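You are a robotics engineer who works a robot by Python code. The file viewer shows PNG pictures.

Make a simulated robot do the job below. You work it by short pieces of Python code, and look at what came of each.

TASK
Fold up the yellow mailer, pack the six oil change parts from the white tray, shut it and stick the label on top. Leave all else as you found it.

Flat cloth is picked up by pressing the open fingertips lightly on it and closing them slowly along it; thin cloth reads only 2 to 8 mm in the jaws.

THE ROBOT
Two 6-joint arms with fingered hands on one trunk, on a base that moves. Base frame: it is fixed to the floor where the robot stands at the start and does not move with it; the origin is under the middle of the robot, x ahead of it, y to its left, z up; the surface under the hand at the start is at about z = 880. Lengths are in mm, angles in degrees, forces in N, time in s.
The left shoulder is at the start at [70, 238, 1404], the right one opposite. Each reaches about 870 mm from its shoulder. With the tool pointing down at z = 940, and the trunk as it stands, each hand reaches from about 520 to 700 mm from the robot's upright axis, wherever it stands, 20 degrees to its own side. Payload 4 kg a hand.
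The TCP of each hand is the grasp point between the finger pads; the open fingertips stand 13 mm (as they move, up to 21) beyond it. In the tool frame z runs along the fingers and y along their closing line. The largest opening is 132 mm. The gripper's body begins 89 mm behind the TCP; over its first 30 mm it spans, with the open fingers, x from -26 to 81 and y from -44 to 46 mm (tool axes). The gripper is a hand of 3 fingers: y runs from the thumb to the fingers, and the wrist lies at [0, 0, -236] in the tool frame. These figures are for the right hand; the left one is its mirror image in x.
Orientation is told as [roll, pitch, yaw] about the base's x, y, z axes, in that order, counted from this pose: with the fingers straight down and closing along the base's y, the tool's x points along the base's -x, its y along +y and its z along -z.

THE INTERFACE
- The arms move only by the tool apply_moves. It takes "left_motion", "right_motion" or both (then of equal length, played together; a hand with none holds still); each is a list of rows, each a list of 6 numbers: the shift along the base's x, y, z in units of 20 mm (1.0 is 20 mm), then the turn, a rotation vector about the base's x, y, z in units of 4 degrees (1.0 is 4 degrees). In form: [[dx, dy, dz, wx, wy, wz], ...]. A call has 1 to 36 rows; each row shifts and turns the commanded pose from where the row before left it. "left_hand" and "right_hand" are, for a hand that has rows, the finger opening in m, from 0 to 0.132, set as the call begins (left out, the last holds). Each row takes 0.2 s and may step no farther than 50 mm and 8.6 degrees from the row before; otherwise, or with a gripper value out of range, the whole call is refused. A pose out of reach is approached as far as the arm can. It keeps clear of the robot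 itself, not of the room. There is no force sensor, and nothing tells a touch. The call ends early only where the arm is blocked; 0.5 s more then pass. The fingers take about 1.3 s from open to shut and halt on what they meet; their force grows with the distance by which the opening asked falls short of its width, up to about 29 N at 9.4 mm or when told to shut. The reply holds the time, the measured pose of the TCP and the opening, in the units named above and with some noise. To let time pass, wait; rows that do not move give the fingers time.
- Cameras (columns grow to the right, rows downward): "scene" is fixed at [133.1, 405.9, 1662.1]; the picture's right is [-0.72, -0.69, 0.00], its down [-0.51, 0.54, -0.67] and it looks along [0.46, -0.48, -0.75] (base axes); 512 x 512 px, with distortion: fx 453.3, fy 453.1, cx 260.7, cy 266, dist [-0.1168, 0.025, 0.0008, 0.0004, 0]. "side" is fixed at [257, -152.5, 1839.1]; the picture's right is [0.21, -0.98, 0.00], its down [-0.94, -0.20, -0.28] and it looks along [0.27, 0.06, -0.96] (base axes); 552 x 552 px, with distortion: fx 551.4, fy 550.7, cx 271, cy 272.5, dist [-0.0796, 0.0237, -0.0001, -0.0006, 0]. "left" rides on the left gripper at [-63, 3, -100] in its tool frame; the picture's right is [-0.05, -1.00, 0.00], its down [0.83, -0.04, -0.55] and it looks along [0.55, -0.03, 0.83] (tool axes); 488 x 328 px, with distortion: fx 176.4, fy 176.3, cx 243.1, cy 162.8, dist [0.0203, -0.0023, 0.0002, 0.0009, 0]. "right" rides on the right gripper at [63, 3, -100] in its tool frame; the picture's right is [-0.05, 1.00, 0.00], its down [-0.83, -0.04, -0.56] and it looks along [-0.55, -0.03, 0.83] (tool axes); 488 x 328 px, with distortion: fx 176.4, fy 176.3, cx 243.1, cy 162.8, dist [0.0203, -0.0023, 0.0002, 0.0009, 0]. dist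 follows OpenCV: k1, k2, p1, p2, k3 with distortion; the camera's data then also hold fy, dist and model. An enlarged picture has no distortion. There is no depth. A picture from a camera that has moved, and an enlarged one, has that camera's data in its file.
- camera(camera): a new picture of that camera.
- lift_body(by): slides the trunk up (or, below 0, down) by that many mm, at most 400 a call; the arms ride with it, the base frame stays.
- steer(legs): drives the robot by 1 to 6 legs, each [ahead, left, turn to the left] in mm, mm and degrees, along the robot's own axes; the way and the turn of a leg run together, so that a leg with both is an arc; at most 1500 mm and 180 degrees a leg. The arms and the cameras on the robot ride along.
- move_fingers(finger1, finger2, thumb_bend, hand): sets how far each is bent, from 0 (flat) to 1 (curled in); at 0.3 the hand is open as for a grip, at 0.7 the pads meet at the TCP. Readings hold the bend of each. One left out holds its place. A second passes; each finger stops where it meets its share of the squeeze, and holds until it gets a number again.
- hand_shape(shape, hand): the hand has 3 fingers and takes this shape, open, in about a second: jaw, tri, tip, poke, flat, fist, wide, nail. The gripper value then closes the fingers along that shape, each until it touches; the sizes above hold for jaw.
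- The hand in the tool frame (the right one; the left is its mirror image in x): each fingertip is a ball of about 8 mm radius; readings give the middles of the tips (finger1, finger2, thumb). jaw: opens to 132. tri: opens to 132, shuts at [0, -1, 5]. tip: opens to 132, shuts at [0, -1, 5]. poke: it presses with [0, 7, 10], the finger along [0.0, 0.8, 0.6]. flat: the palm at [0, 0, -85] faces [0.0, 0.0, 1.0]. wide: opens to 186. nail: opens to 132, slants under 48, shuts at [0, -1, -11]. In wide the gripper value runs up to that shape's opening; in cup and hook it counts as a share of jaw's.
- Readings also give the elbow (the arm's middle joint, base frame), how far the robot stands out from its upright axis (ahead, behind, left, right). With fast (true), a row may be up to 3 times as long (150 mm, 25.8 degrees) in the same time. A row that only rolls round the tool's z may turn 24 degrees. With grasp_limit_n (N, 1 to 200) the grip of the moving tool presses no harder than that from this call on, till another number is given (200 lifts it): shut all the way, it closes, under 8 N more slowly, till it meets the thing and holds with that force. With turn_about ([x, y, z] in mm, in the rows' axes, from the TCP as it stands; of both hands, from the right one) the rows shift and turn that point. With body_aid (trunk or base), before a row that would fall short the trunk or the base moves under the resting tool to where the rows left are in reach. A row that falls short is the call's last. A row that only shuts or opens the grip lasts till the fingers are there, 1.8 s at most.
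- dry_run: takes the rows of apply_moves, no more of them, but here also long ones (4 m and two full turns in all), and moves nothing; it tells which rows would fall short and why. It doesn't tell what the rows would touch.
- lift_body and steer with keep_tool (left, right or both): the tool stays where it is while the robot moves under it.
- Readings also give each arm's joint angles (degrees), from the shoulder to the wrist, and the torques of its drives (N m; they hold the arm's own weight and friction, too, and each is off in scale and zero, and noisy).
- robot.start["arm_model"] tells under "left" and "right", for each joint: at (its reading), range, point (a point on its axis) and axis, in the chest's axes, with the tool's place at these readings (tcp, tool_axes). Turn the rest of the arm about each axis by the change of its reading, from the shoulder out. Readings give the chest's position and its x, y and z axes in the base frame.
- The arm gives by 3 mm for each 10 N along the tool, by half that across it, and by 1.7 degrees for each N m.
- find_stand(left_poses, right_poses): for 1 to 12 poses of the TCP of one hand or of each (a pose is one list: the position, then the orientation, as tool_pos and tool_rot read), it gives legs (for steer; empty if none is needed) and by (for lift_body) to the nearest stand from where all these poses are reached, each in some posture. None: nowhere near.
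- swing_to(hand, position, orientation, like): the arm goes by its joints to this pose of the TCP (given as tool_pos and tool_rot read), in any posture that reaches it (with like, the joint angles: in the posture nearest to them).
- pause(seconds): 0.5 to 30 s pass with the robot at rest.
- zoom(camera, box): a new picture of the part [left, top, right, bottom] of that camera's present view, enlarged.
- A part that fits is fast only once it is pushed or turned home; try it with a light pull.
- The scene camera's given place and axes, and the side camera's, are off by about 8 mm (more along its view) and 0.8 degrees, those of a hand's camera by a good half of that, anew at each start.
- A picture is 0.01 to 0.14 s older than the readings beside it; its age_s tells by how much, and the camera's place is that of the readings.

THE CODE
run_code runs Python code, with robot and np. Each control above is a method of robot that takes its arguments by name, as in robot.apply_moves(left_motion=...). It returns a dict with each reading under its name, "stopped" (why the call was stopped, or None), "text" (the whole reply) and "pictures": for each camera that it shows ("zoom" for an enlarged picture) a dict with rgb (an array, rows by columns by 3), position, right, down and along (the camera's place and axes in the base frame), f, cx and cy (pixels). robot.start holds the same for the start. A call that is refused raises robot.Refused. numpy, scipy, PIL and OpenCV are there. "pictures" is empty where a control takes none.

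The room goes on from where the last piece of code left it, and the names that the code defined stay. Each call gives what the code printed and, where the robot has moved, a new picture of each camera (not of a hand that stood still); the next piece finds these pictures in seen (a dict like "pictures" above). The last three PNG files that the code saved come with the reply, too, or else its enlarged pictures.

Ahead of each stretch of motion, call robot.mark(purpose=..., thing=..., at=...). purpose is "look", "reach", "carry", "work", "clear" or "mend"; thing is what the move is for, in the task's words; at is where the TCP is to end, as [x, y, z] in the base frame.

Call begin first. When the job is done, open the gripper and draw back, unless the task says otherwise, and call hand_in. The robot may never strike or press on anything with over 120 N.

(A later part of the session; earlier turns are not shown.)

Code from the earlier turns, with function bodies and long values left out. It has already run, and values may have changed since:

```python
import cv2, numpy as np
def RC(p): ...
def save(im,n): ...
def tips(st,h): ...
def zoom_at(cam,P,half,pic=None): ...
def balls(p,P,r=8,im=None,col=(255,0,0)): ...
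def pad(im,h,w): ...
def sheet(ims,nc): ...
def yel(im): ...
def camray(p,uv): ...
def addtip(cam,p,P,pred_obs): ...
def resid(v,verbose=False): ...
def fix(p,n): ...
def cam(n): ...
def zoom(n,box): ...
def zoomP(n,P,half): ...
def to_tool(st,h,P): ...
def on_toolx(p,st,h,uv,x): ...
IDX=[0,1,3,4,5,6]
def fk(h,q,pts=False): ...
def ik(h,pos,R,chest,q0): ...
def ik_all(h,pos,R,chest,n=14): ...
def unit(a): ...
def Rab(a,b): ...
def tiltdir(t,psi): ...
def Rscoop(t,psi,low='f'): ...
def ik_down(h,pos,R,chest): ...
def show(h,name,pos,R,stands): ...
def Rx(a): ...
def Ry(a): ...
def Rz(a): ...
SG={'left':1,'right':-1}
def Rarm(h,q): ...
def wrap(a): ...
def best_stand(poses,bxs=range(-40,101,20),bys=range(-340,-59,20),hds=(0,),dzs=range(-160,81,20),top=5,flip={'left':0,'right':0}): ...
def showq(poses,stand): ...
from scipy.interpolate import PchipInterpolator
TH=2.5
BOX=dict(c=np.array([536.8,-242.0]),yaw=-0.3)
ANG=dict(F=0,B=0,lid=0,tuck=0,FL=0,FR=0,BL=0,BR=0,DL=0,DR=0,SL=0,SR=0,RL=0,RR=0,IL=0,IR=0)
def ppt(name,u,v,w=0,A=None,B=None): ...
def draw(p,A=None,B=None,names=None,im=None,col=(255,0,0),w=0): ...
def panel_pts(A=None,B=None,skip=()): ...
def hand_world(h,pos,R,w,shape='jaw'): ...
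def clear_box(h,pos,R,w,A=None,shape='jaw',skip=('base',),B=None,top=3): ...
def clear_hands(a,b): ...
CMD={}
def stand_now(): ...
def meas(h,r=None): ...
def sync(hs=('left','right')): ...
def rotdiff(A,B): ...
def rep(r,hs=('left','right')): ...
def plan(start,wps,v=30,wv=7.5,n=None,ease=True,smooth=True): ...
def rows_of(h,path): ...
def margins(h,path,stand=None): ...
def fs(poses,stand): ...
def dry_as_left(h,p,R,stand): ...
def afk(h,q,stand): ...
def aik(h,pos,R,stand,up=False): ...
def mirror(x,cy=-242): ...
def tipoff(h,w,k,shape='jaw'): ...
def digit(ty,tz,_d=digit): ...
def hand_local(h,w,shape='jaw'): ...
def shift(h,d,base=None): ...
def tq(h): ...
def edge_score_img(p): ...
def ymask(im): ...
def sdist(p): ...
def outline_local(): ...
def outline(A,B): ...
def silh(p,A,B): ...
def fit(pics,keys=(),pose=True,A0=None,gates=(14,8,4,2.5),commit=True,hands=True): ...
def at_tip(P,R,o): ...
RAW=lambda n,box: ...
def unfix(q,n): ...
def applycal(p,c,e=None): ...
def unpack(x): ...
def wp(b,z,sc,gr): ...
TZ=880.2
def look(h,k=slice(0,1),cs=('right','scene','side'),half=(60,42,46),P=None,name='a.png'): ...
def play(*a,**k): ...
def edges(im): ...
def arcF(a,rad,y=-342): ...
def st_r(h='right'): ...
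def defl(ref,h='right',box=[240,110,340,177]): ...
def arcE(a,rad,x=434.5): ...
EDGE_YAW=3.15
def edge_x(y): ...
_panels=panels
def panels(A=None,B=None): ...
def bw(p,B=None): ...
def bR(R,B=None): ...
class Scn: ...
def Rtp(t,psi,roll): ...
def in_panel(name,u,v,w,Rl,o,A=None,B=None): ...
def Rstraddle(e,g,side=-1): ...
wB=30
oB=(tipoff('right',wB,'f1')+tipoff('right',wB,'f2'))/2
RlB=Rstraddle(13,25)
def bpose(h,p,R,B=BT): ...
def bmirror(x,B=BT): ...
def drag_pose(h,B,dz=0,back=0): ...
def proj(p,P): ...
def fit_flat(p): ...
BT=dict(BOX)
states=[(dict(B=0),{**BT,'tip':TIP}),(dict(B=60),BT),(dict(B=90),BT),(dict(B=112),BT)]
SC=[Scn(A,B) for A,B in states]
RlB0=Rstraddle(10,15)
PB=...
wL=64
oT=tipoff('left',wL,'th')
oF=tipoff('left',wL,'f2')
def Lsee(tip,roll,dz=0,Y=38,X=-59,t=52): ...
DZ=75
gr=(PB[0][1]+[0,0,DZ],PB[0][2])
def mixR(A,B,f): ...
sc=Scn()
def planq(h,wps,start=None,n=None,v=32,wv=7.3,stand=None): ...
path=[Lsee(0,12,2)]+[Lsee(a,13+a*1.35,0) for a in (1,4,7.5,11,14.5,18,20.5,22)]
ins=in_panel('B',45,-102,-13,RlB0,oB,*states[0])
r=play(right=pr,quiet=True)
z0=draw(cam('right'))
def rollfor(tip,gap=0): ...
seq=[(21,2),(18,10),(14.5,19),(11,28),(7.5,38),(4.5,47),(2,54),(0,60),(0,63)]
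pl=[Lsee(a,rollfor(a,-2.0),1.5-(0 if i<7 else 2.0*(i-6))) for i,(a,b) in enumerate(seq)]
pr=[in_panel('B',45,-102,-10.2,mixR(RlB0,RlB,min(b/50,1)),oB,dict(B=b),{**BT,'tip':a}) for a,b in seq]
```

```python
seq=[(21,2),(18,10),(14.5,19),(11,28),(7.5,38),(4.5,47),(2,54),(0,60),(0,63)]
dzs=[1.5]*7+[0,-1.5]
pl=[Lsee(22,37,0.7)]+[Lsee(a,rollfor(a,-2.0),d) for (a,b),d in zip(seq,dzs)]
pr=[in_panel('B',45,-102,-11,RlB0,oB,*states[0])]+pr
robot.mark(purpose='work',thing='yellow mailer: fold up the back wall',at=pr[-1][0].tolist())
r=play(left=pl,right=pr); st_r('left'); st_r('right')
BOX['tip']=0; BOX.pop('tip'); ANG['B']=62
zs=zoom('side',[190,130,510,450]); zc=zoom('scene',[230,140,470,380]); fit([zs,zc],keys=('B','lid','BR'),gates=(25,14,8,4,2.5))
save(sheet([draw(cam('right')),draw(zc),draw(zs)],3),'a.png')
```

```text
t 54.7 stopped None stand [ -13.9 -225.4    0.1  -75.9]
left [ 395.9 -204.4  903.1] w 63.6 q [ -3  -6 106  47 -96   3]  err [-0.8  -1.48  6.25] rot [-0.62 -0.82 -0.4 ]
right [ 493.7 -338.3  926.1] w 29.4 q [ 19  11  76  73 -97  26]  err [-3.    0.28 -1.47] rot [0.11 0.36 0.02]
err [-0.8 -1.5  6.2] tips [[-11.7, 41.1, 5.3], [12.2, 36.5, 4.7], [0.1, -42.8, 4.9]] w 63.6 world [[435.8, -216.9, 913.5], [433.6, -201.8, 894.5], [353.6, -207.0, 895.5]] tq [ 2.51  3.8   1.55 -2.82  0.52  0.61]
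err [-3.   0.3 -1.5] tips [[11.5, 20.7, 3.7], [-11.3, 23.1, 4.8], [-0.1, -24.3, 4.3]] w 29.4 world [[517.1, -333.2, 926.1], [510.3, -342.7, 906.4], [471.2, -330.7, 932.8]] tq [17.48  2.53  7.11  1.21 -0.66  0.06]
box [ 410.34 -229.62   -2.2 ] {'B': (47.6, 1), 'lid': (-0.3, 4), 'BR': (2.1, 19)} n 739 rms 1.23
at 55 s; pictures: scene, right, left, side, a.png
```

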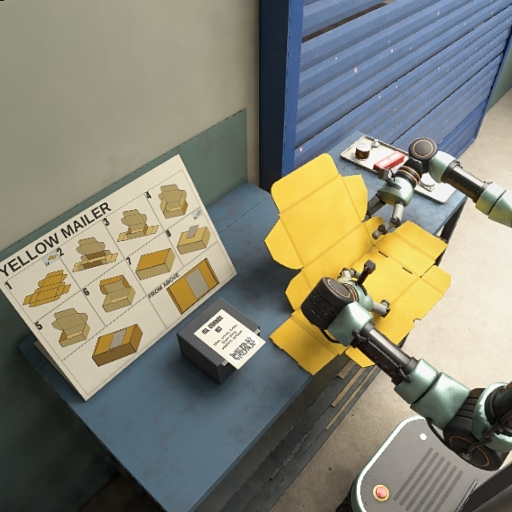

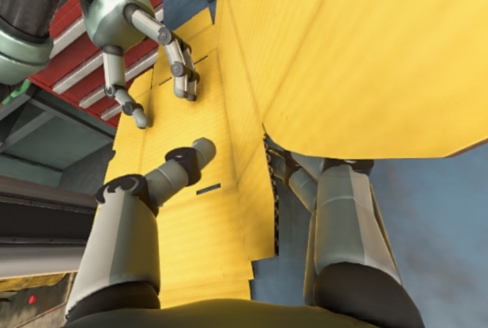

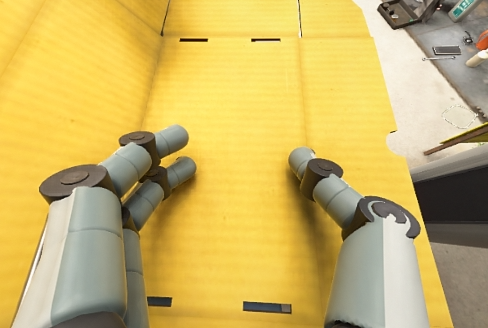

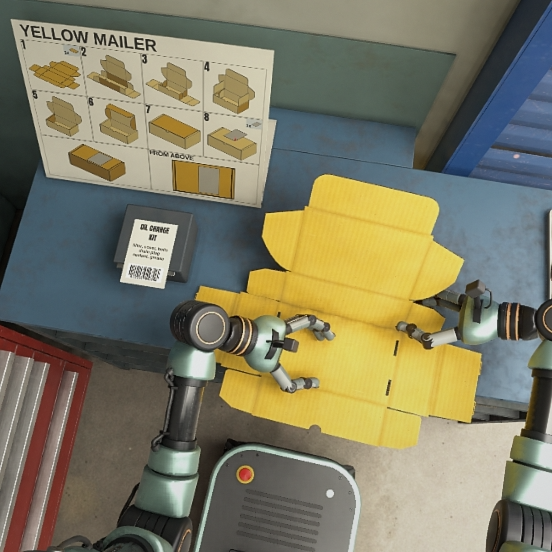

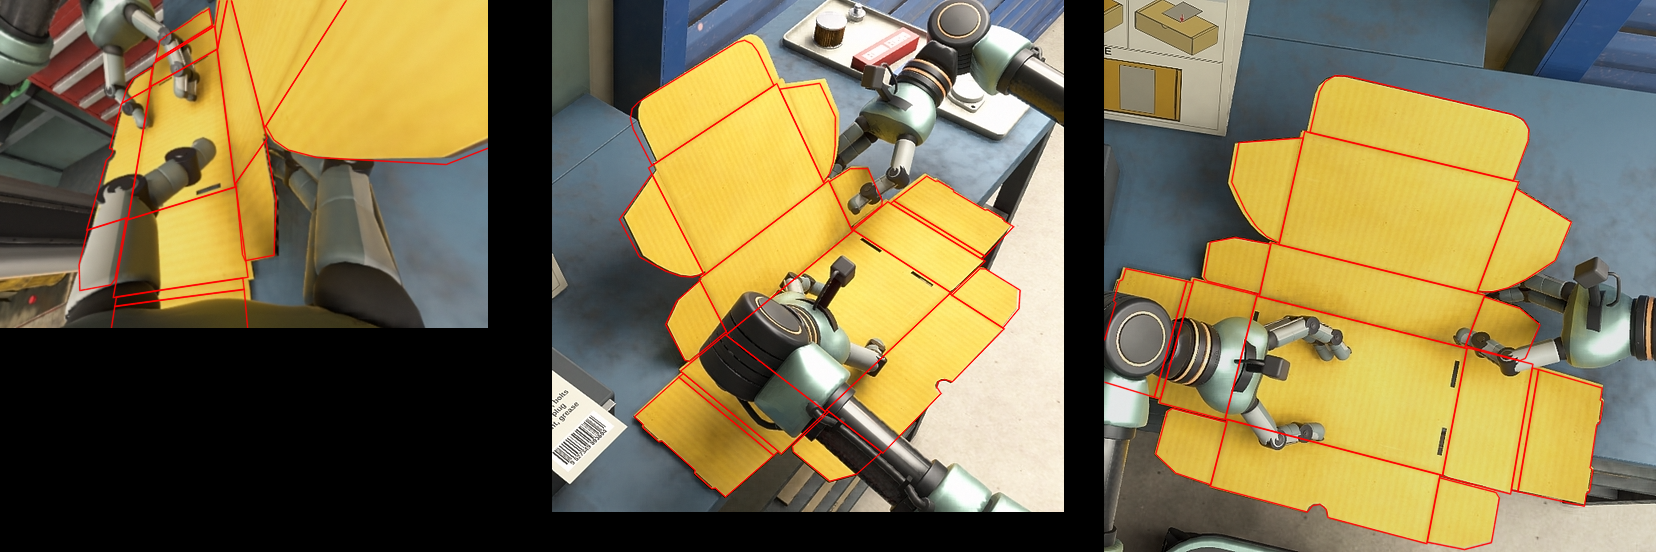

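```python
def panels(A=None,B=None):
    B=B or BOX; out=_panels(A,B); AA={**ANG,**(A or {})}
    s=B.get('tip',0)+AA.get('pitch',0); ro=AA.get('roll',0); up=AA.get('up',0)
    if s or ro or up:
        piv=np.array([edge_x(B['c'][1]),B['c'][1],TZ]); Q=Rz(EDGE_YAW)@Ry(-s)@Rx(ro)@Rz(-EDGE_YAW)
        out={n:(Q@R,piv+Q@(t-piv)+[0,0,up],poly) for n,(R,t,poly) in out.items()}
    return out
ANG.update(pitch=0,roll=0,up=0)
pics=[zs,zc,cam('right'),cam('left')]
fit(pics,keys=('B','lid','tuck','BR','pitch','roll','up','SL','SR','F'),gates=(10,6,4,2.5))
save(sheet([draw(cam('right')),draw(zc),draw(zs)],3),'a.png')
def jac_t(h,q,stand):
    J=[];p0,R0_=afk(h,q,stand)
    for j in IDX:
        qq=np.array(q,float);qq[j]+=0.01; p,R=afk(h,qq,stand); J.append(np.r_[(p-p0)/1000/np.radians(0.01),rotdiff(R,R0_)/0.01])
    return np.array(J)
for h,dt in (('left',np.array([2.51,3.8,1.55,-2.82,0.52,0.61])-[4.06,0.06,4.36,1.18,0.21,-0.03]),('right',np.array([17.48,2.53,7.11,1.21,-0.66,0.06])-[14.5,3.0,5.3,0.6,-0.3,0.07])):
    J=jac_t(h,r[h+'_joint angles'],stand_now()); print(h,np.linalg.lstsq(J[:,:3],dt,rcond=None)[0])
```

```text
box [ 410.12 -228.22   -1.96] {'B': (46.7, 2), 'lid': (2.2, 9), 'tuck': (-3.9, 154), 'BR': (-2.1, 30), 'pitch': (2.1, 0), 'roll': (-0.4, 0), 'up': (2.9, 0), 'SL': (-1.0, 21), 'SR': (-0.5, 7), 'F': (-2.1, 203)} n 1066 rms 1.03
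left [  5.65   3.98 -12.08]
right [ 0.07 -0.77  6.22]
at 55 s; pictures: a.png
```

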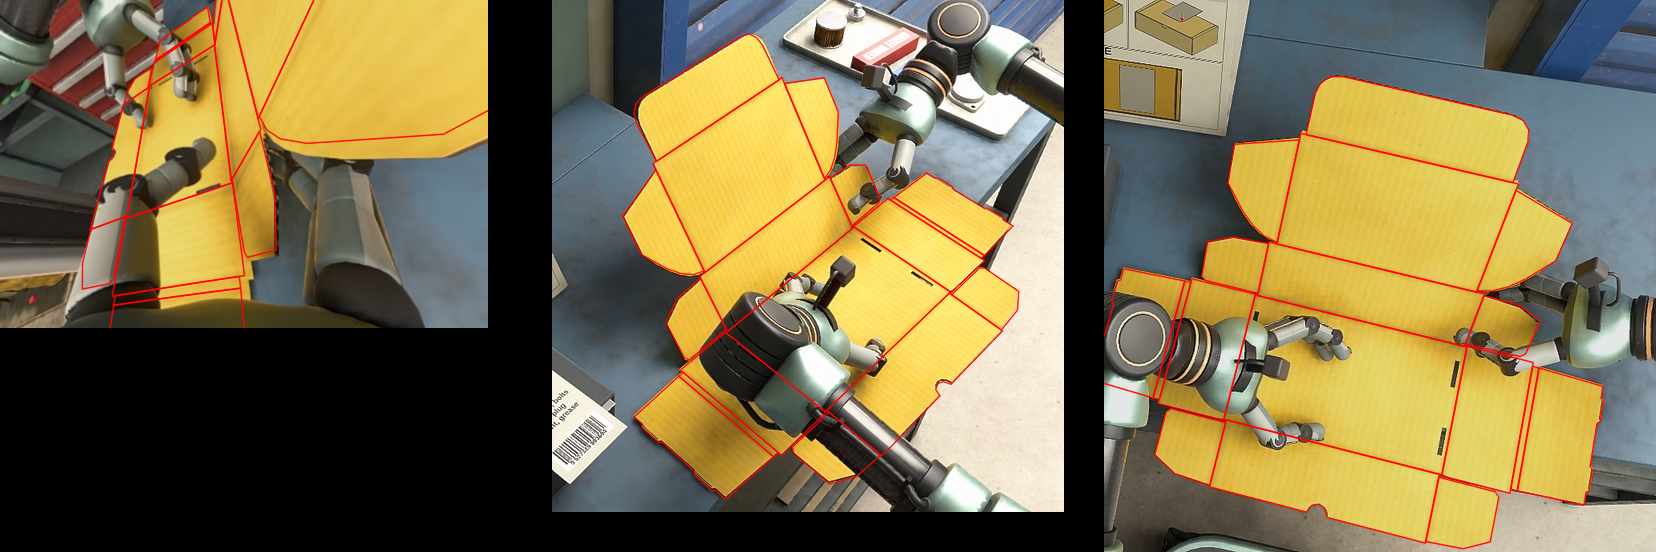

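```python
ANG.update(up=0,roll=0,SL=0,SR=0,F=0,tuck=0,lid=0,BR=0)
fit(pics,keys=('B','pitch'),gates=(8,4,2.5))
oP=np.array([0,0,4.8]); RlP=Rstraddle(9,24)
def Bpinch(b,lag=0,pitch=0,u=43,v=-98):
    p,R=in_panel('B',u,v,0,RlP,oP,dict(B=b,pitch=pitch)); return (p,R@Rz(-lag))
b0=ANG['B']; pit=ANG['pitch']
print(Bpinch(b0,0,pit)[0],CMD['right'][0],rotdiff(Bpinch(b0,0,pit)[1],CMD['right'][1]),rotdiff(Bpinch(90,10)[1],Bpinch(90,0)[1]))
for b,lag in ((b0,0),(70,10),(90,15),(112,20),(120,25)):
    x=Bpinch(b,lag); sc=Scn(dict(B=b,pitch=0))
    print(b,sc.d('right',*x,6,ex=('f1tip','f2tip','thtip'),names=True),margins('right',[x]),sc.d('left',*meas('left'),wL,ex=('f2tip','thtip'),names=True)[:2])
```

```text
box [ 410.32 -228.93   -1.93] {'B': (46.6, 2), 'pitch': (2.0, 0)} n 1021 rms 1.19
[ 502.35 -334.54  918.78] [ 496.7  -338.58  927.57] [ 2.94 16.05 -2.19] [-1.87 -8.97  4.02]
46.61178730557561 ('cam-DR', -2.9, 'f2-table', 3.0) (14.5, 0) ('th-F', 13.6)
70 ('cam-DR', 6.3, 'f2tip-table', 20.8) (23.7, 0) ('th-F', 13.6)
90 ('f1-B', 10.1, 'f2tip-table', 28.6) (33.8, 0) ('th-F', 13.6)
112 ('f1-DR', 8.0, 'th-table', 16.4) (38.0, 0) ('f1-lid', -7.7)
120 ('f1-DR', 5.1, 'th-table', 8.9) (37.9, 0) ('wrist-DL', -22.6)
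at 55 s; pictures: none, as the robot has not moved
```

```python
ANG['pitch']=0; RlP=Rstraddle(12,24)
_B=dict(BOX); BOX.update(BT); gl=Lsee(0,rollfor(0,-5.5),2.0); BOX.update(_B)
g0=Bpinch(54,7,0.5)
print(g0[0],rotdiff(g0[1],CMD['right'][1]),Scn(dict(B=50,pitch=1)).d('right',*g0,6,ex=('f1tip','f2tip','thtip'),names=True))
pr=plan(CMD['right'],[g0],n=3)+[g0]
pl=plan(CMD['left'],[gl],n=3)+[gl]
robot.mark(purpose='work',thing='yellow mailer: fold up the back wall',at=Bpinch(90,12)[0].tolist())
r=play(left=pl,right=pr,rw=0,quiet=True); st_r('left'); st_r('right')
pr=[Bpinch(b,l) for b,l in ((57,8),(62,9),(67,10),(72,11),(77,12),(82,12),(87,12),(90,12))]
r=play(right=pr,quiet=True); st_r('left'); st_r('right')
ANG['B']=85
def views(keys=(),gates=(25,14,8,4,2.5),hc=('right',),sb=[190,150,510,470],cb=[230,140,470,380],**k):
    global zs,zc
    zs=zoom('side',sb); zc=zoom('scene',cb)
    if keys is not None: fit([zs,zc],keys=keys,gates=gates,**k)
    save(sheet([draw(zc),draw(zs)]+[draw(cam(h)) for h in hc],2 if len(hc)!=1 else 3),'a.png')
views(('B','lid','pitch'))
```

```text
[ 498.57 -334.28  919.36] [ 1.52  2.7  -1.24] ('f1-BR', 7.7, 'f2-table', 13.2)
err [0.1 1.2 3.3] tips [[-11.7, 41.1, 5.3], [11.9, 43.6, 4.6], [-0.4, -41.1, 5.0]] w 67.1 world [[437.7, -211.3, 910.4], [441.1, -196.2, 892.4], [356.1, -205.1, 896.6]] tq [ 2.07  2.39  2.77 -0.76 -0.53  0.47]
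err [-0.7 -0.1 -0.3] tips [[11.8, 26.2, 5.3], [-12.1, 17.1, 4.7], [-0.4, -7.1, 4.0]] w 12.5 world [[526.4, -329.2, 915.6], [507.8, -337.9, 900.4], [491.2, -329.8, 919.9]] tq [14.78  1.2   6.74  0.84 -0.31  0.07]
err [0.4 1.6 3.4] tips [[-11.7, 41.1, 5.3], [11.9, 39.7, 4.8], [-0.4, -41.1, 5.0]] w 64.7 world [[438.0, -211.0, 910.5], [437.5, -196.0, 892.1], [356.4, -204.6, 896.7]] tq [ 2.49  1.84  2.59 -0.81 -1.11  0.45]
err [-1.1  1.5  1. ] tips [[12.0, 20.5, 4.9], [-11.7, 9.2, 2.5], [0.6, 0.3, -1.3]] w 9.7 world [[489.8, -325.2, 941.5], [482.7, -336.1, 918.6], [471.1, -332.8, 928.5]] tq [ 9.01  5.51  5.37  0.04  0.07 -0.24]
box [ 406.3  -220.97   -4.86] {'B': (71.1, 1), 'lid': (0.4, 11), 'pitch': (0.8, 0)} n 846 rms 1.01
at 59 s; pictures: scene, right, left, side, a.png
```

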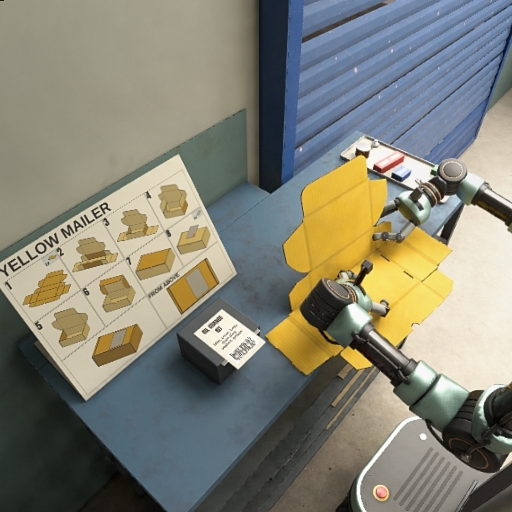

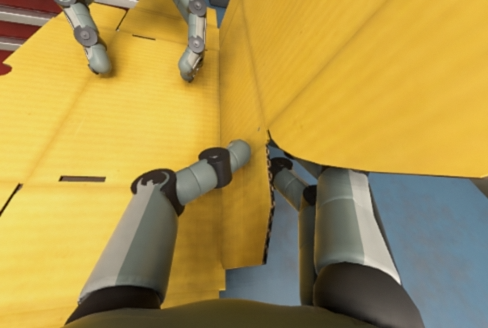

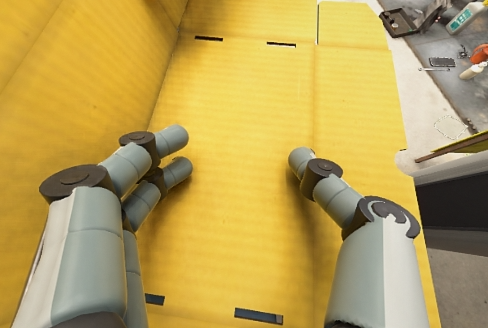

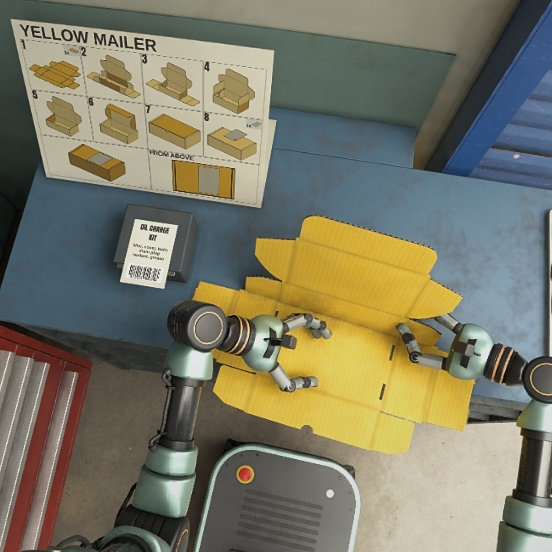

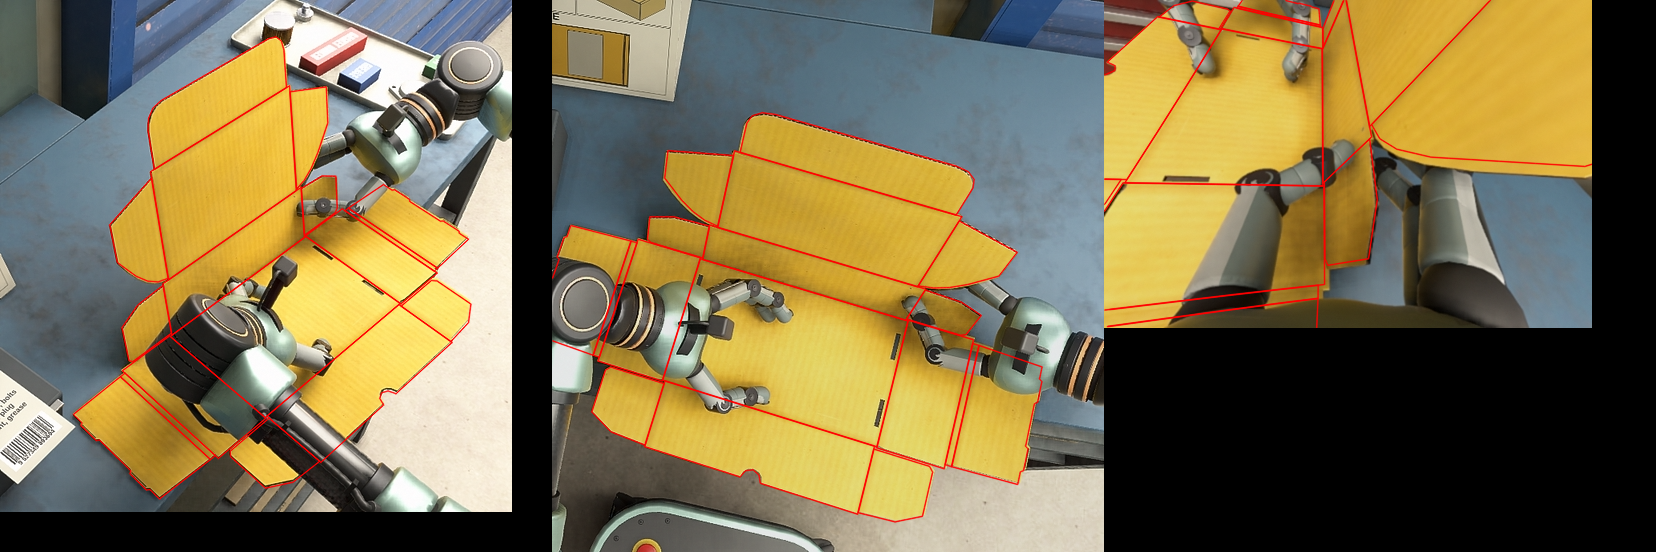

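```python
ANG['pitch']=0; ANG['lid']=0
wS=44; oS=(tipoff('right',wS,'f1')+tipoff('right',wS,'f2'))/2
def Bstr(b,r_,v,e,g,off=0,lag=0):
    p,R=in_panel('B',r_,v,off,Rstraddle(e,g),oP,dict(B=b)); return (p,R@Rz(-lag))
wps=[Bstr(67,45,-100,10,20,0,8),Bstr(64,75,-106,6,6),Bstr(62,122,-95,4,2)]
pr=plan(CMD['right'],wps,v=16,wv=6)
for b in (52,60,70): print(b,[round(float(Scn(dict(B=b)).d('right',p,R,wS)),0) for p,R in pr])
print(margins('right',pr))
for b in (62,80,100,115):
    x=in_panel('B',122,-92,-9.9,Rstraddle(4,2),oS,dict(B=b)); sc=Scn(dict(B=b))
    print(b,x[0],sc.d('right',*x,wS,ex=('f1tip','f2tip'),names=True),aik('right',*x,stand_now())[0],sc.d('left',*meas('left'),wL,ex=('f2tip','thtip'),names=True)[:2],clear_hands(('left',*meas('left'),wL),('right',*x,wS)))
```

```text
52 [-7.0, -9.0, -10.0, -7.0, -3.0, 1.0, 3.0, 3.0, 2.0, 2.0, 0.0, -1.0, -2.0, -3.0]
60 [-11.0, -7.0, -2.0, 3.0, 7.0, 10.0, 12.0, 13.0, 14.0, 14.0, 15.0, 15.0, 16.0, 16.0]
70 [1.0, 6.0, 11.0, 14.0, 13.0, 6.0, 9.0, 15.0, 14.0, 12.0, 10.0, 8.0, 5.0, 3.0]
(28.4, array([1., 1., 3., 4., 2., 4.]))
62 [ 503.29 -324.22  999.05] ('f1-DR', 3.6, 'f2-table', 76.3) (array([ 13.19,  13.55,   0.  ,  78.48,  99.37, -85.26,  30.14]), 29.74054411577559) ('f2-base', 12.4) ('f1-thtip', 132.9)
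80 [ 465.19 -320.98 1005.31] ('f1-DR', 3.6, 'wrist-table', 86.1) (array([  5.04,  15.13,   0.  ,  88.89, 101.85, -81.95,  14.24]), 33.054896890368084) ('f2-base', 12.4) ('f1tip-thtip', 124.1)
100 [ 422.94 -317.38  998.07] ('f1-DR', 3.6, 'wrist-table', 73.6) (array([ -3.3 ,  16.24,   0.  ,  95.73, 104.51, -79.21,  -7.63]), 35.79330768799393) ('f1-B', 4.6) ('f1tip-thtip', 116.7)
115 [ 394.28 -314.95  983.29] ('f1-DR', 3.6, 'wrist-table', 61.1) (array([ -8.45,  16.23,   0.  ,  97.37, 106.21, -78.51, -26.45]), 36.48902559316595) ('f1-B', -12.8) ('thtip-thtip', 108.6)
at 59 s; pictures: none, as the robot has not moved
```

```python
pr=[shift('right',[0,0,0.5])]*2+pr
robot.mark(purpose='reach',thing='yellow mailer, back wall and lid',at=pr[-1][0].tolist())
r=play(right=pr,rw=wS,quiet=True); st_r('left'); st_r('right')
ANG['B']=58
views(('B','lid'))
```

```text
err [-1.7  2.8  2.8] tips [[-11.7, 41.1, 5.3], [11.6, 41.1, 5.2], [-0.4, -41.1, 5.0]] w 65.6 world [[435.9, -209.8, 909.7], [436.8, -195.4, 891.5], [354.3, -203.4, 896.3]] tq [ 2.91  1.82  2.75 -1.05  0.38  0.44]
err [-1.9 -1.4 -1.6] tips [[11.6, 35.0, 5.0], [-12.3, 31.1, 4.1], [0.5, -30.9, 3.4]] w 47.8 world [[555.7, -332.4, 981.5], [540.9, -332.6, 962.3], [492.7, -324.5, 1002.5]] tq [13.38  3.68  6.77  0.69 -0.09  0.01]
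box [ 402.56 -220.68   -6.67] {'B': (48.1, 3), 'lid': (1.7, 7)} n 878 rms 1.24
at 64 s; pictures: scene, right, side, a.png
```

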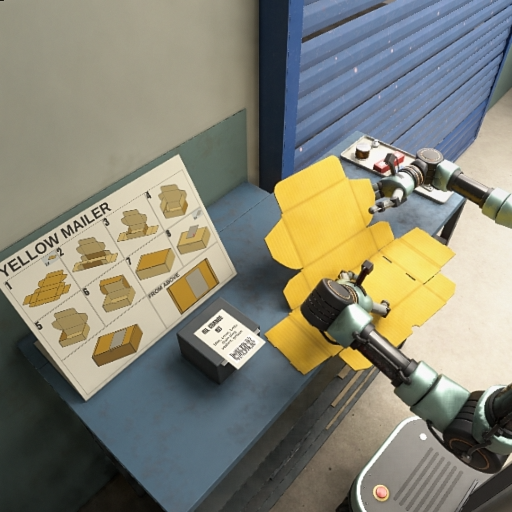

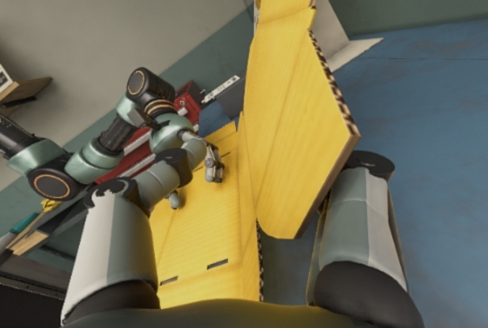

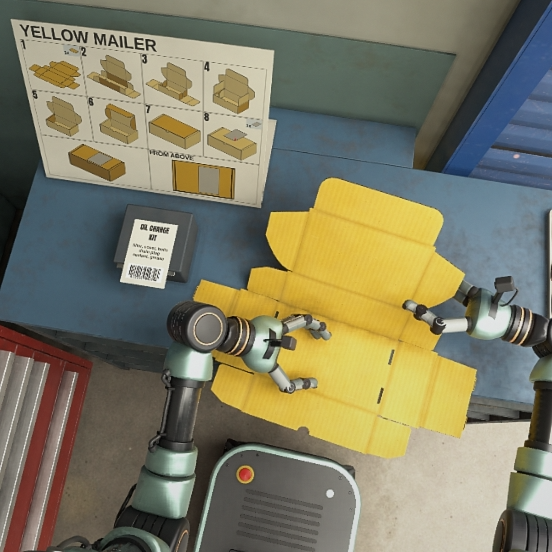

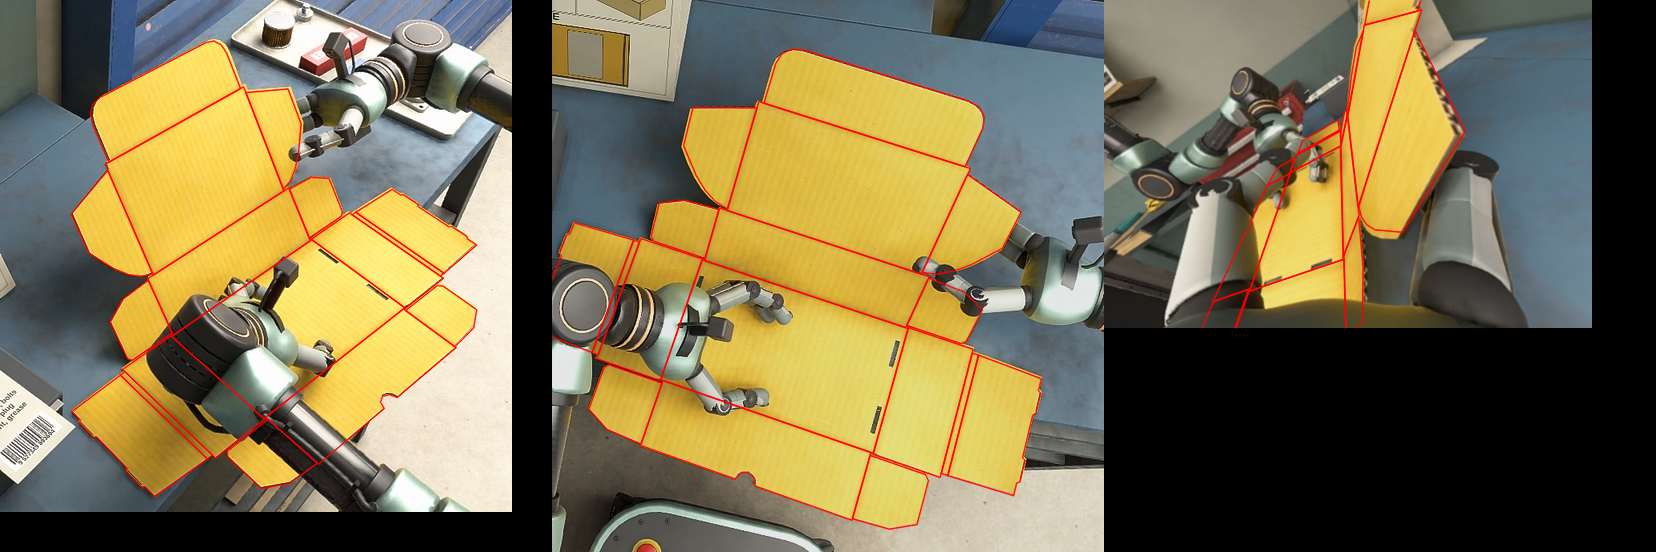

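```python
LOG=[]
def Bpush(b,r_=122,v=-90,e=5,g=2,off=-9.9): return in_panel('B',r_,v,off,Rstraddle(e,g),oS,dict(B=b))
print(Bpush(48)[0],CMD['right'][0])
pr=plan(CMD['right'],[Bpush(42,e=7),Bpush(33,e=10)],v=10,wv=5)
print(margins('right',pr),hand_world('right',*pr[-1],wS)[0][hand_local('right',wS)[1]=='wrist'][-1])
robot.mark(purpose='mend',thing='yellow mailer, back wall',at=pr[-1][0].tolist())
r=play(right=pr,quiet=True); st_r('left'); st_r('right')
ANG['B']=36
views(('B','lid'))
```

```text
[ 523.61 -327.59  986.16] [ 520.95 -330.87  989.47]
(28.8, array([1., 0., 2., 2., 1., 5.])) [ 506.09 -556.69 1004.26]
err [-0.8  1.5  3.5] tips [[-11.7, 41.1, 5.3], [11.6, 41.1, 5.2], [-0.4, -41.1, 5.0]] w 65.0 world [[436.8, -211.0, 910.5], [437.7, -196.6, 892.2], [355.2, -204.7, 896.9]] tq [ 2.61  2.46  3.08 -0.83  0.03  0.46]
err [-1.4  0.4 -0.5] tips [[12.3, 31.1, 5.3], [-11.8, 29.7, 5.4], [0.5, -30.9, 3.4]] w 44.4 world [[574.6, -330.3, 945.5], [553.9, -328.4, 933.3], [531.9, -316.9, 990.0]] tq [14.44  2.61  6.44  0.57  0.13  0.19]
box [ 403.43 -220.42   -6.55] {'B': (35.1, 4), 'lid': (0.3, 8)} n 938 rms 1.38
at 66 s; pictures: scene, right, side, a.png
```

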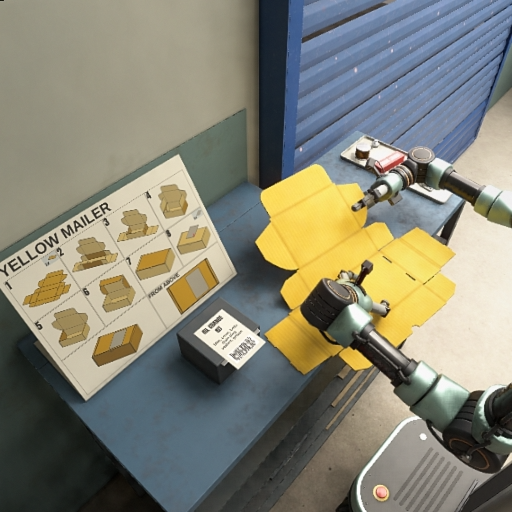

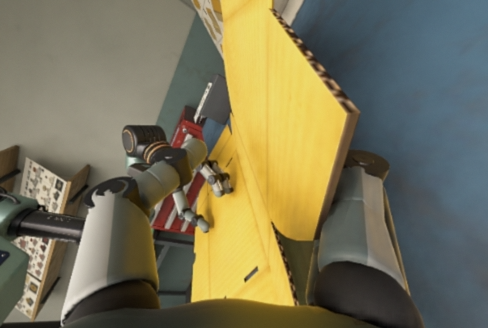

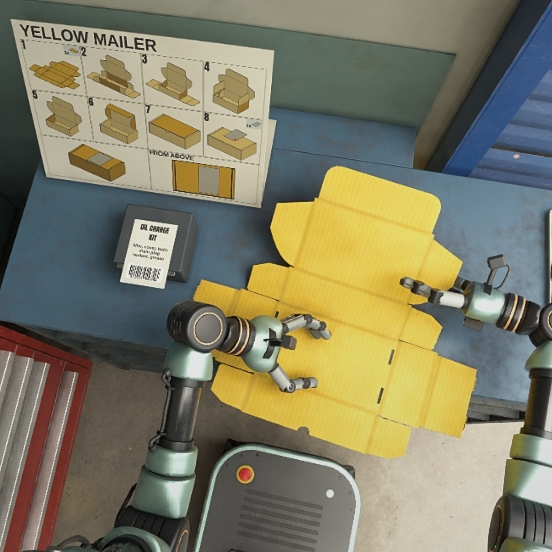

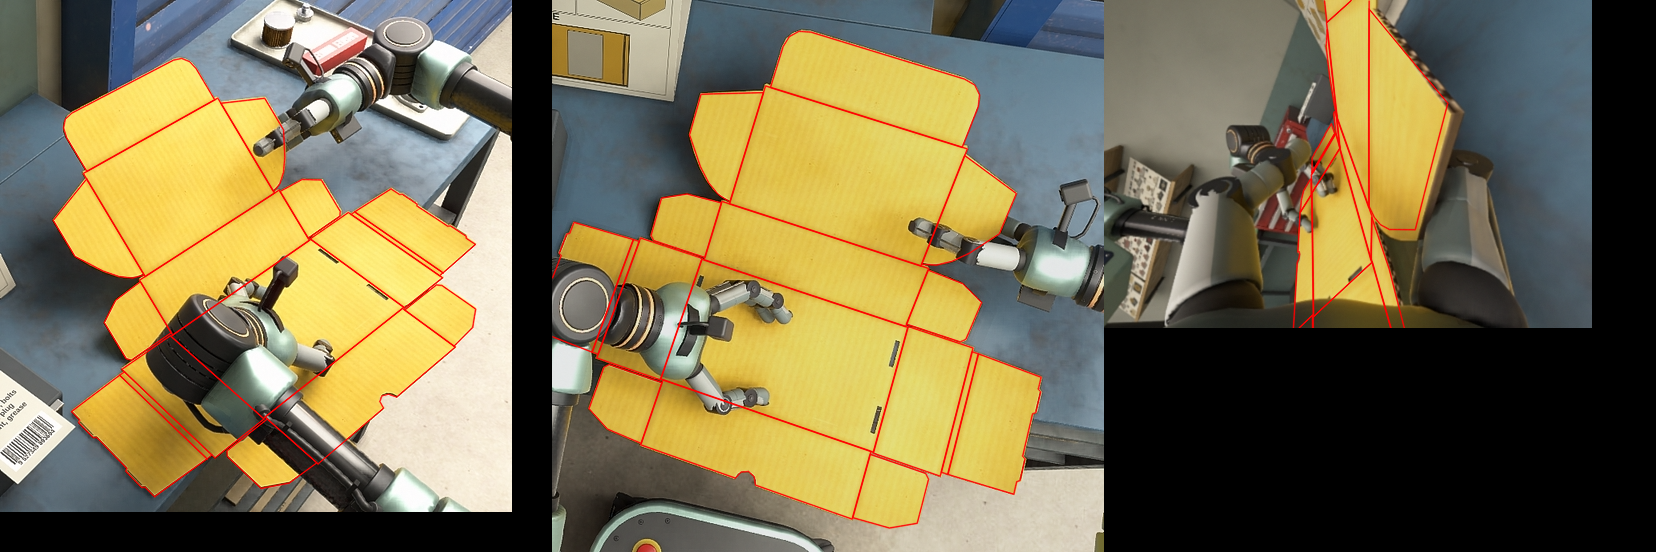

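```python
BN=dict(c=np.array([425.,-238.]),yaw=2.5)
scs=[Scn(dict(B=b,lid=3),BN,skip=('base','SL','RL','IL')) for b in (100,130)]
out=[]
for w in (0,):
  S,N=hand_local('left',w); tipidx=[np.where(N==k+'tip')[0][-1] for k in ('f1','f2','th')]
  for X,Y_ in ((-5,50),(-5,75),(-15,60)):
    for t in (50,58,66):
        for psi in (-90,-78,-66):
            for roll in (60,90,120,150,180,0,30):
                R=bR(Rtp(t,psi,roll),BN); T=S[tipidx,:3]@R.T; k=T[:,2].argmin(); p=bw([X,Y_,TH+9],BN)-T[k]
                C,rr,NN=hand_world('left',p,R,w); nt=~np.char.endswith(NN,'tip'); low=(C[nt,2]-rr[nt]).min()-TZ-TH
                d=min(s.d('left',p,R,w) if False else (s.T.query(C)[0]-rr).min() for s in scs); m=aik('left',p,R,stand_now())[0][1]
                out.append((round(min(d,3*low,2*m+4),1),round(d,1),round(low,1),round(m,1),X,Y_,t,psi,roll,int(k)))
out.sort(reverse=True)
for o in out[:14]: print(tuple(map(float,o)))
```

```text
(-0.0, -0.0, 2.3, 11.6, -15.0, 60.0, 58.0, -66.0, 120.0, 1.0)
(-0.9, 4.9, -0.3, 16.1, -5.0, 50.0, 66.0, -66.0, 120.0, 1.0)
(-0.9, 4.8, -0.3, 25.8, -5.0, 75.0, 66.0, -66.0, 120.0, 1.0)
(-0.9, 4.7, -0.3, 21.6, -15.0, 60.0, 66.0, -66.0, 120.0, 1.0)
(-2.6, -2.6, -0.3, 26.1, -15.0, 60.0, 66.0, -78.0, 120.0, 1.0)
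(-4.4, -4.4, 0.7, 12.6, -15.0, 60.0, 58.0, -66.0, 60.0, 1.0)
(-5.9, -5.9, 0.7, 22.6, -5.0, 75.0, 58.0, -66.0, 60.0, 1.0)
(-6.1, 6.0, -2.0, 26.3, -5.0, 75.0, 66.0, -66.0, 60.0, 1.0)
(-6.1, -0.5, -2.0, 26.0, -15.0, 60.0, 66.0, -78.0, 60.0, 1.0)
(-6.1, -1.9, -2.0, 29.0, -5.0, 75.0, 66.0, -78.0, 60.0, 1.0)
(-6.1, -2.4, -2.0, 22.7, -15.0, 60.0, 66.0, -66.0, 60.0, 1.0)
(-6.3, -6.3, -0.3, 29.2, -5.0, 75.0, 66.0, -78.0, 120.0, 1.0)
(-6.4, -6.4, 5.7, 29.0, -5.0, 75.0, 66.0, -78.0, 90.0, 1.0)
(-7.1, -7.1, -2.0, 17.5, -5.0, 50.0, 66.0, -66.0, 60.0, 1.0)
at 66 s; pictures: none, as the robot has not moved
```

```python
ANG['lid']=0; B_0=dict(BOX); b=ANG['B']
def Lpin(B,r_=112,v=-88,e=8,g=2,b=b): return in_panel('B',r_,v,0,Rstraddle(e,g),oP,dict(B=b),B)
def Lhold(B,dz,X=-10,Y=66,t=62,psi=-66,roll=105,w=0,h='left'):
    R=bR(Rtp(t,psi,roll),B); S,N=hand_local('left',w); T=S[[np.where(N==k+'tip')[0][-1] for k in ('f1','f2','th')],:3]@R.T
    p=bw([X,Y,TH+9+dz],B)-T[T[:,2].argmin()]
    return (p,R) if h=='left' else bmirror(('left',p,R),B)[1:]
g=Lhold(BN,0); print(Scn(dict(B=130,lid=3),BN,skip=('base',)).d('left',*g,0,ex=('f1tip','f2tip','thtip'),names=True),margins('left',[g]))
g0=Lpin(B_0); g1=Lpin(BN); print(g0[0],g1[0],margins('right',[g0,g1]))
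robot.mark(purpose='mend',thing='yellow mailer: set it back square on the bench',at=g1[0].tolist())
r=play(right=plan(CMD['right'],[g0],n=3)+[g0]*2,rw=0,grasp_limit_n=12,quiet=True); st_r('right')
up=Lhold(BN,9)
pl=plan(CMD['left'],[shift('left',[0,0,13])],n=2); pl+=plan(pl[-1],[up],n=7)
pr=[g0]*2+plan(g0,[g1],n=7)
r=play(left=pl,right=pr,lw=0,quiet=True); st_r('left'); st_r('right')
BOX.update(BN); views(('B','lid'))
```

```text
('cam-DL', -12.9, 'f2tip-table', 2.8) (20.8, 0)
[ 549.73 -330.59  946.44] [ 586.81 -323.77  946.44] (-1.2, array([28.,  3., 48.,  8.,  9., 21.]))
err [-1.5  1.2  0.1] tips [[12.3, 31.1, 5.3], [-12.0, 18.7, 5.2], [0.7, -13.6, 3.3]] w 21.3 world [[576.4, -331.4, 927.9], [549.8, -327.4, 923.8], [541.7, -323.4, 957.4]] tq [14.3   2.27  5.75  0.51 -0.11  0.12]
err [-1.1 -0.3  0.5] tips [[-11.4, 8.0, 6.5], [12.5, 6.3, 5.7], [-0.5, -5.7, 4.9]] w 0.1 world [[410.6, -186.5, 920.1], [409.3, -173.9, 899.8], [397.6, -184.0, 908.5]] tq [2.3  1.99 5.19 1.18 0.15 0.15]
err [-1.1 -1.   0.2] tips [[11.7, 12.9, 4.4], [-12.5, 12.6, 3.7], [-0.1, -3.6, 3.0]] w 2.2 world [[602.8, -321.2, 942.4], [582.9, -323.3, 928.7], [583.6, -321.4, 949.1]] tq [20.78  2.37  4.56  0.43 -0.56  0.06]
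box [ 428.54 -230.1    -0.42] {'B': (32.5, 4), 'lid': (-0.1, 8)} n 864 rms 1.44
at 71 s; pictures: scene, right, left, side, a.png
```

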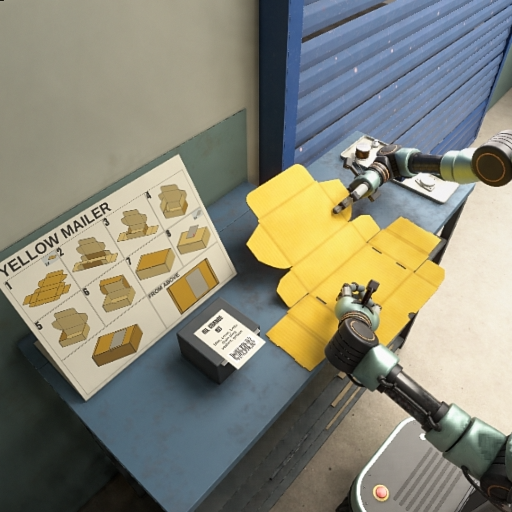

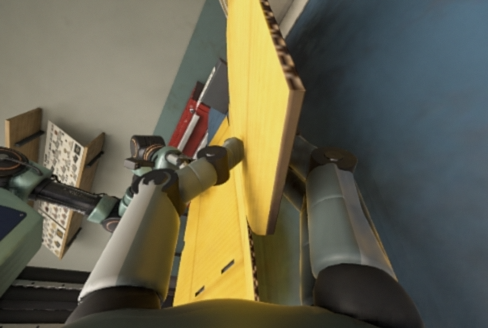

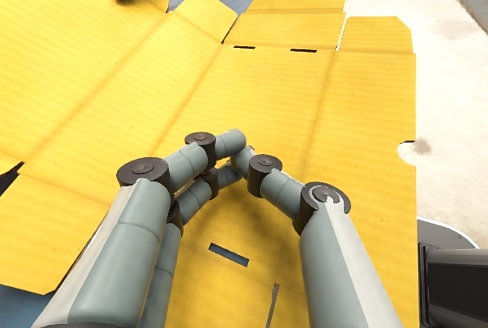

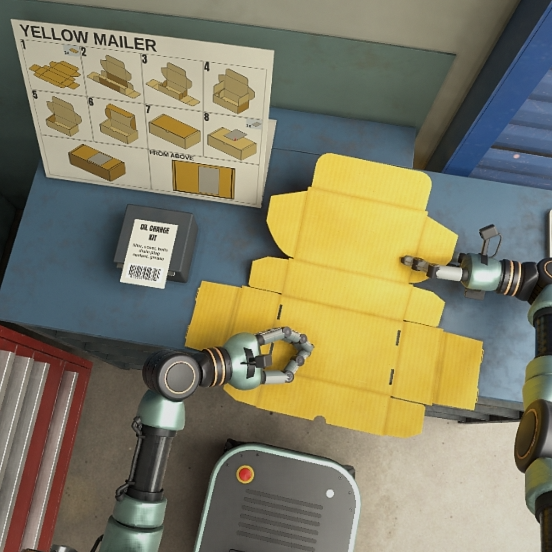

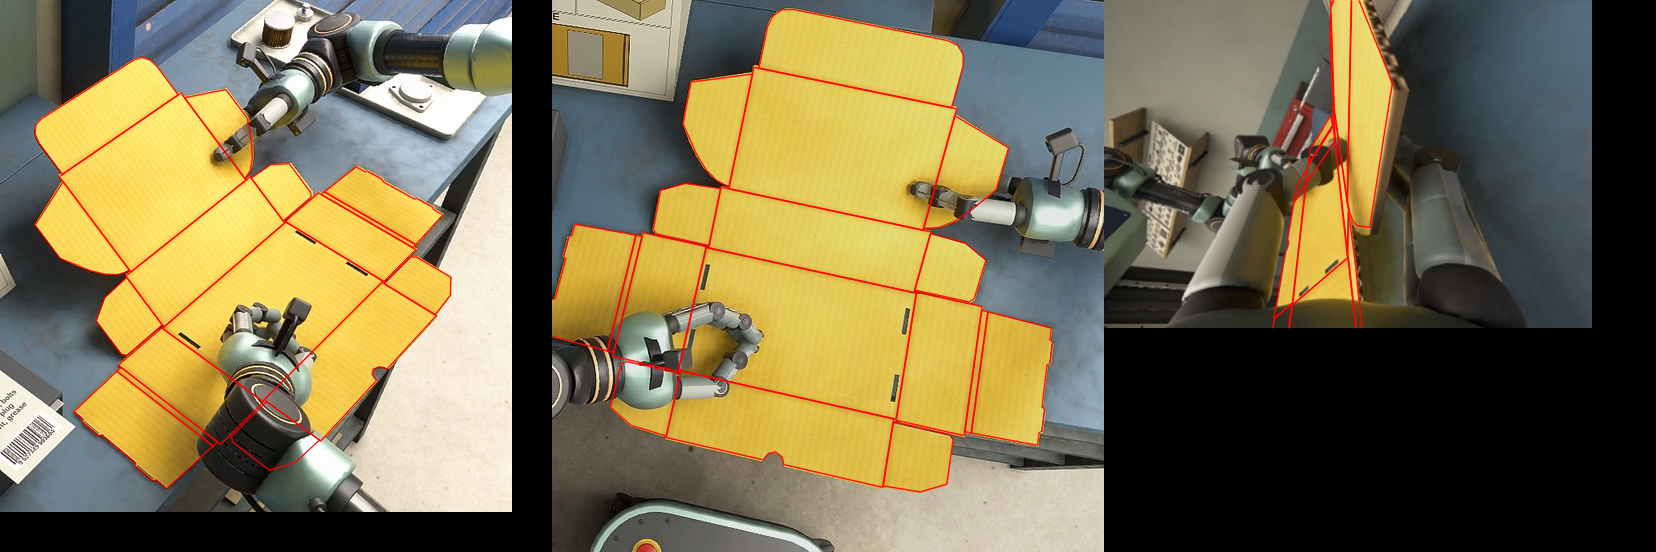

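```python
ANG['lid']=0
gl=Lhold(BOX,-4.0,X=-14,Y=60,t=59,psi=-66,roll=118)
print(Scn(dict(B=127,lid=3),skip=('base',)).d('left',*gl,0,ex=('f1tip','f2tip','thtip'),names=True),margins('left',[gl]))
def Bpush(b,r_=112,v=-88,e=6,g=2,off=-9.9): return in_panel('B',r_,v,off,Rstraddle(e,g),oS,dict(B=b))
robot.mark(purpose='work',thing='yellow mailer: fold up the back wall',at=Bpush(126)[0].tolist())
r=play(left=plan(CMD['left'],[shift('left',[0,0,5],gl),gl],n=4),right=plan(CMD['right'],[Bpush(37)],n=4),rw=wS,grasp_limit_n=200,quiet=True); st_r('left'); st_r('right')
pr=[Bpush(b) for b in np.arange(41,101,6.5)]
print(margins('right',pr))
r=play(right=pr,quiet=True); st_r('left'); st_r('right')
ANG['B']=97; views(('B','lid','DR'))
```

```text
('th-F', 4.3, 'f2tip-table', -1.2) (22.1, 0)
err [-1.5  0.2  5.8] tips [[-11.9, 1.6, 3.2], [12.7, 1.2, 2.5], [-0.1, 1.0, 1.1]] w 0.1 world [[400.7, -183.9, 909.6], [406.4, -168.5, 891.2], [402.5, -175.2, 901.5]] tq [ 0.46  4.53  2.39 -1.36 -0.1   0.16]
err [-2.3 -0.7 -0.8] tips [[12.2, 33.6, 4.4], [-11.8, 33.0, 5.4], [-0.5, -31.2, 3.7]] w 46.4 world [[599.1, -320.3, 945.1], [579.6, -320.0, 931.0], [550.0, -314.4, 988.8]] tq [18.63  1.82  5.21  0.55 -0.43  0.02]
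(16.1, array([4., 1., 7., 1., 1., 7.]))
err [-1.8  0.4  5.8] tips [[-11.9, 1.6, 3.2], [12.7, 1.2, 2.5], [-0.1, 1.0, 1.1]] w 0.1 world [[400.5, -183.7, 909.6], [406.0, -168.4, 891.2], [402.2, -175.0, 901.5]] tq [ 0.27  3.65  2.65 -1.46 -0.01  0.11]
err [-1.7 -0.9  0.9] tips [[10.9, 29.3, 5.8], [-12.2, 30.3, 4.8], [-0.5, -31.2, 3.7]] w 43.0 world [[481.1, -318.1, 1005.0], [485.8, -319.9, 982.4], [423.5, -313.5, 983.6]] tq [ 9.64  3.25  5.25  0.37 -0.58  0.24]
box [ 420.4  -227.08   -1.48] {'B': (93.5, 0), 'lid': (4.7, 6), 'DR': (1.5, 19)} n 716 rms 1.03
at 78 s; pictures: scene, right, left, side, a.png
```

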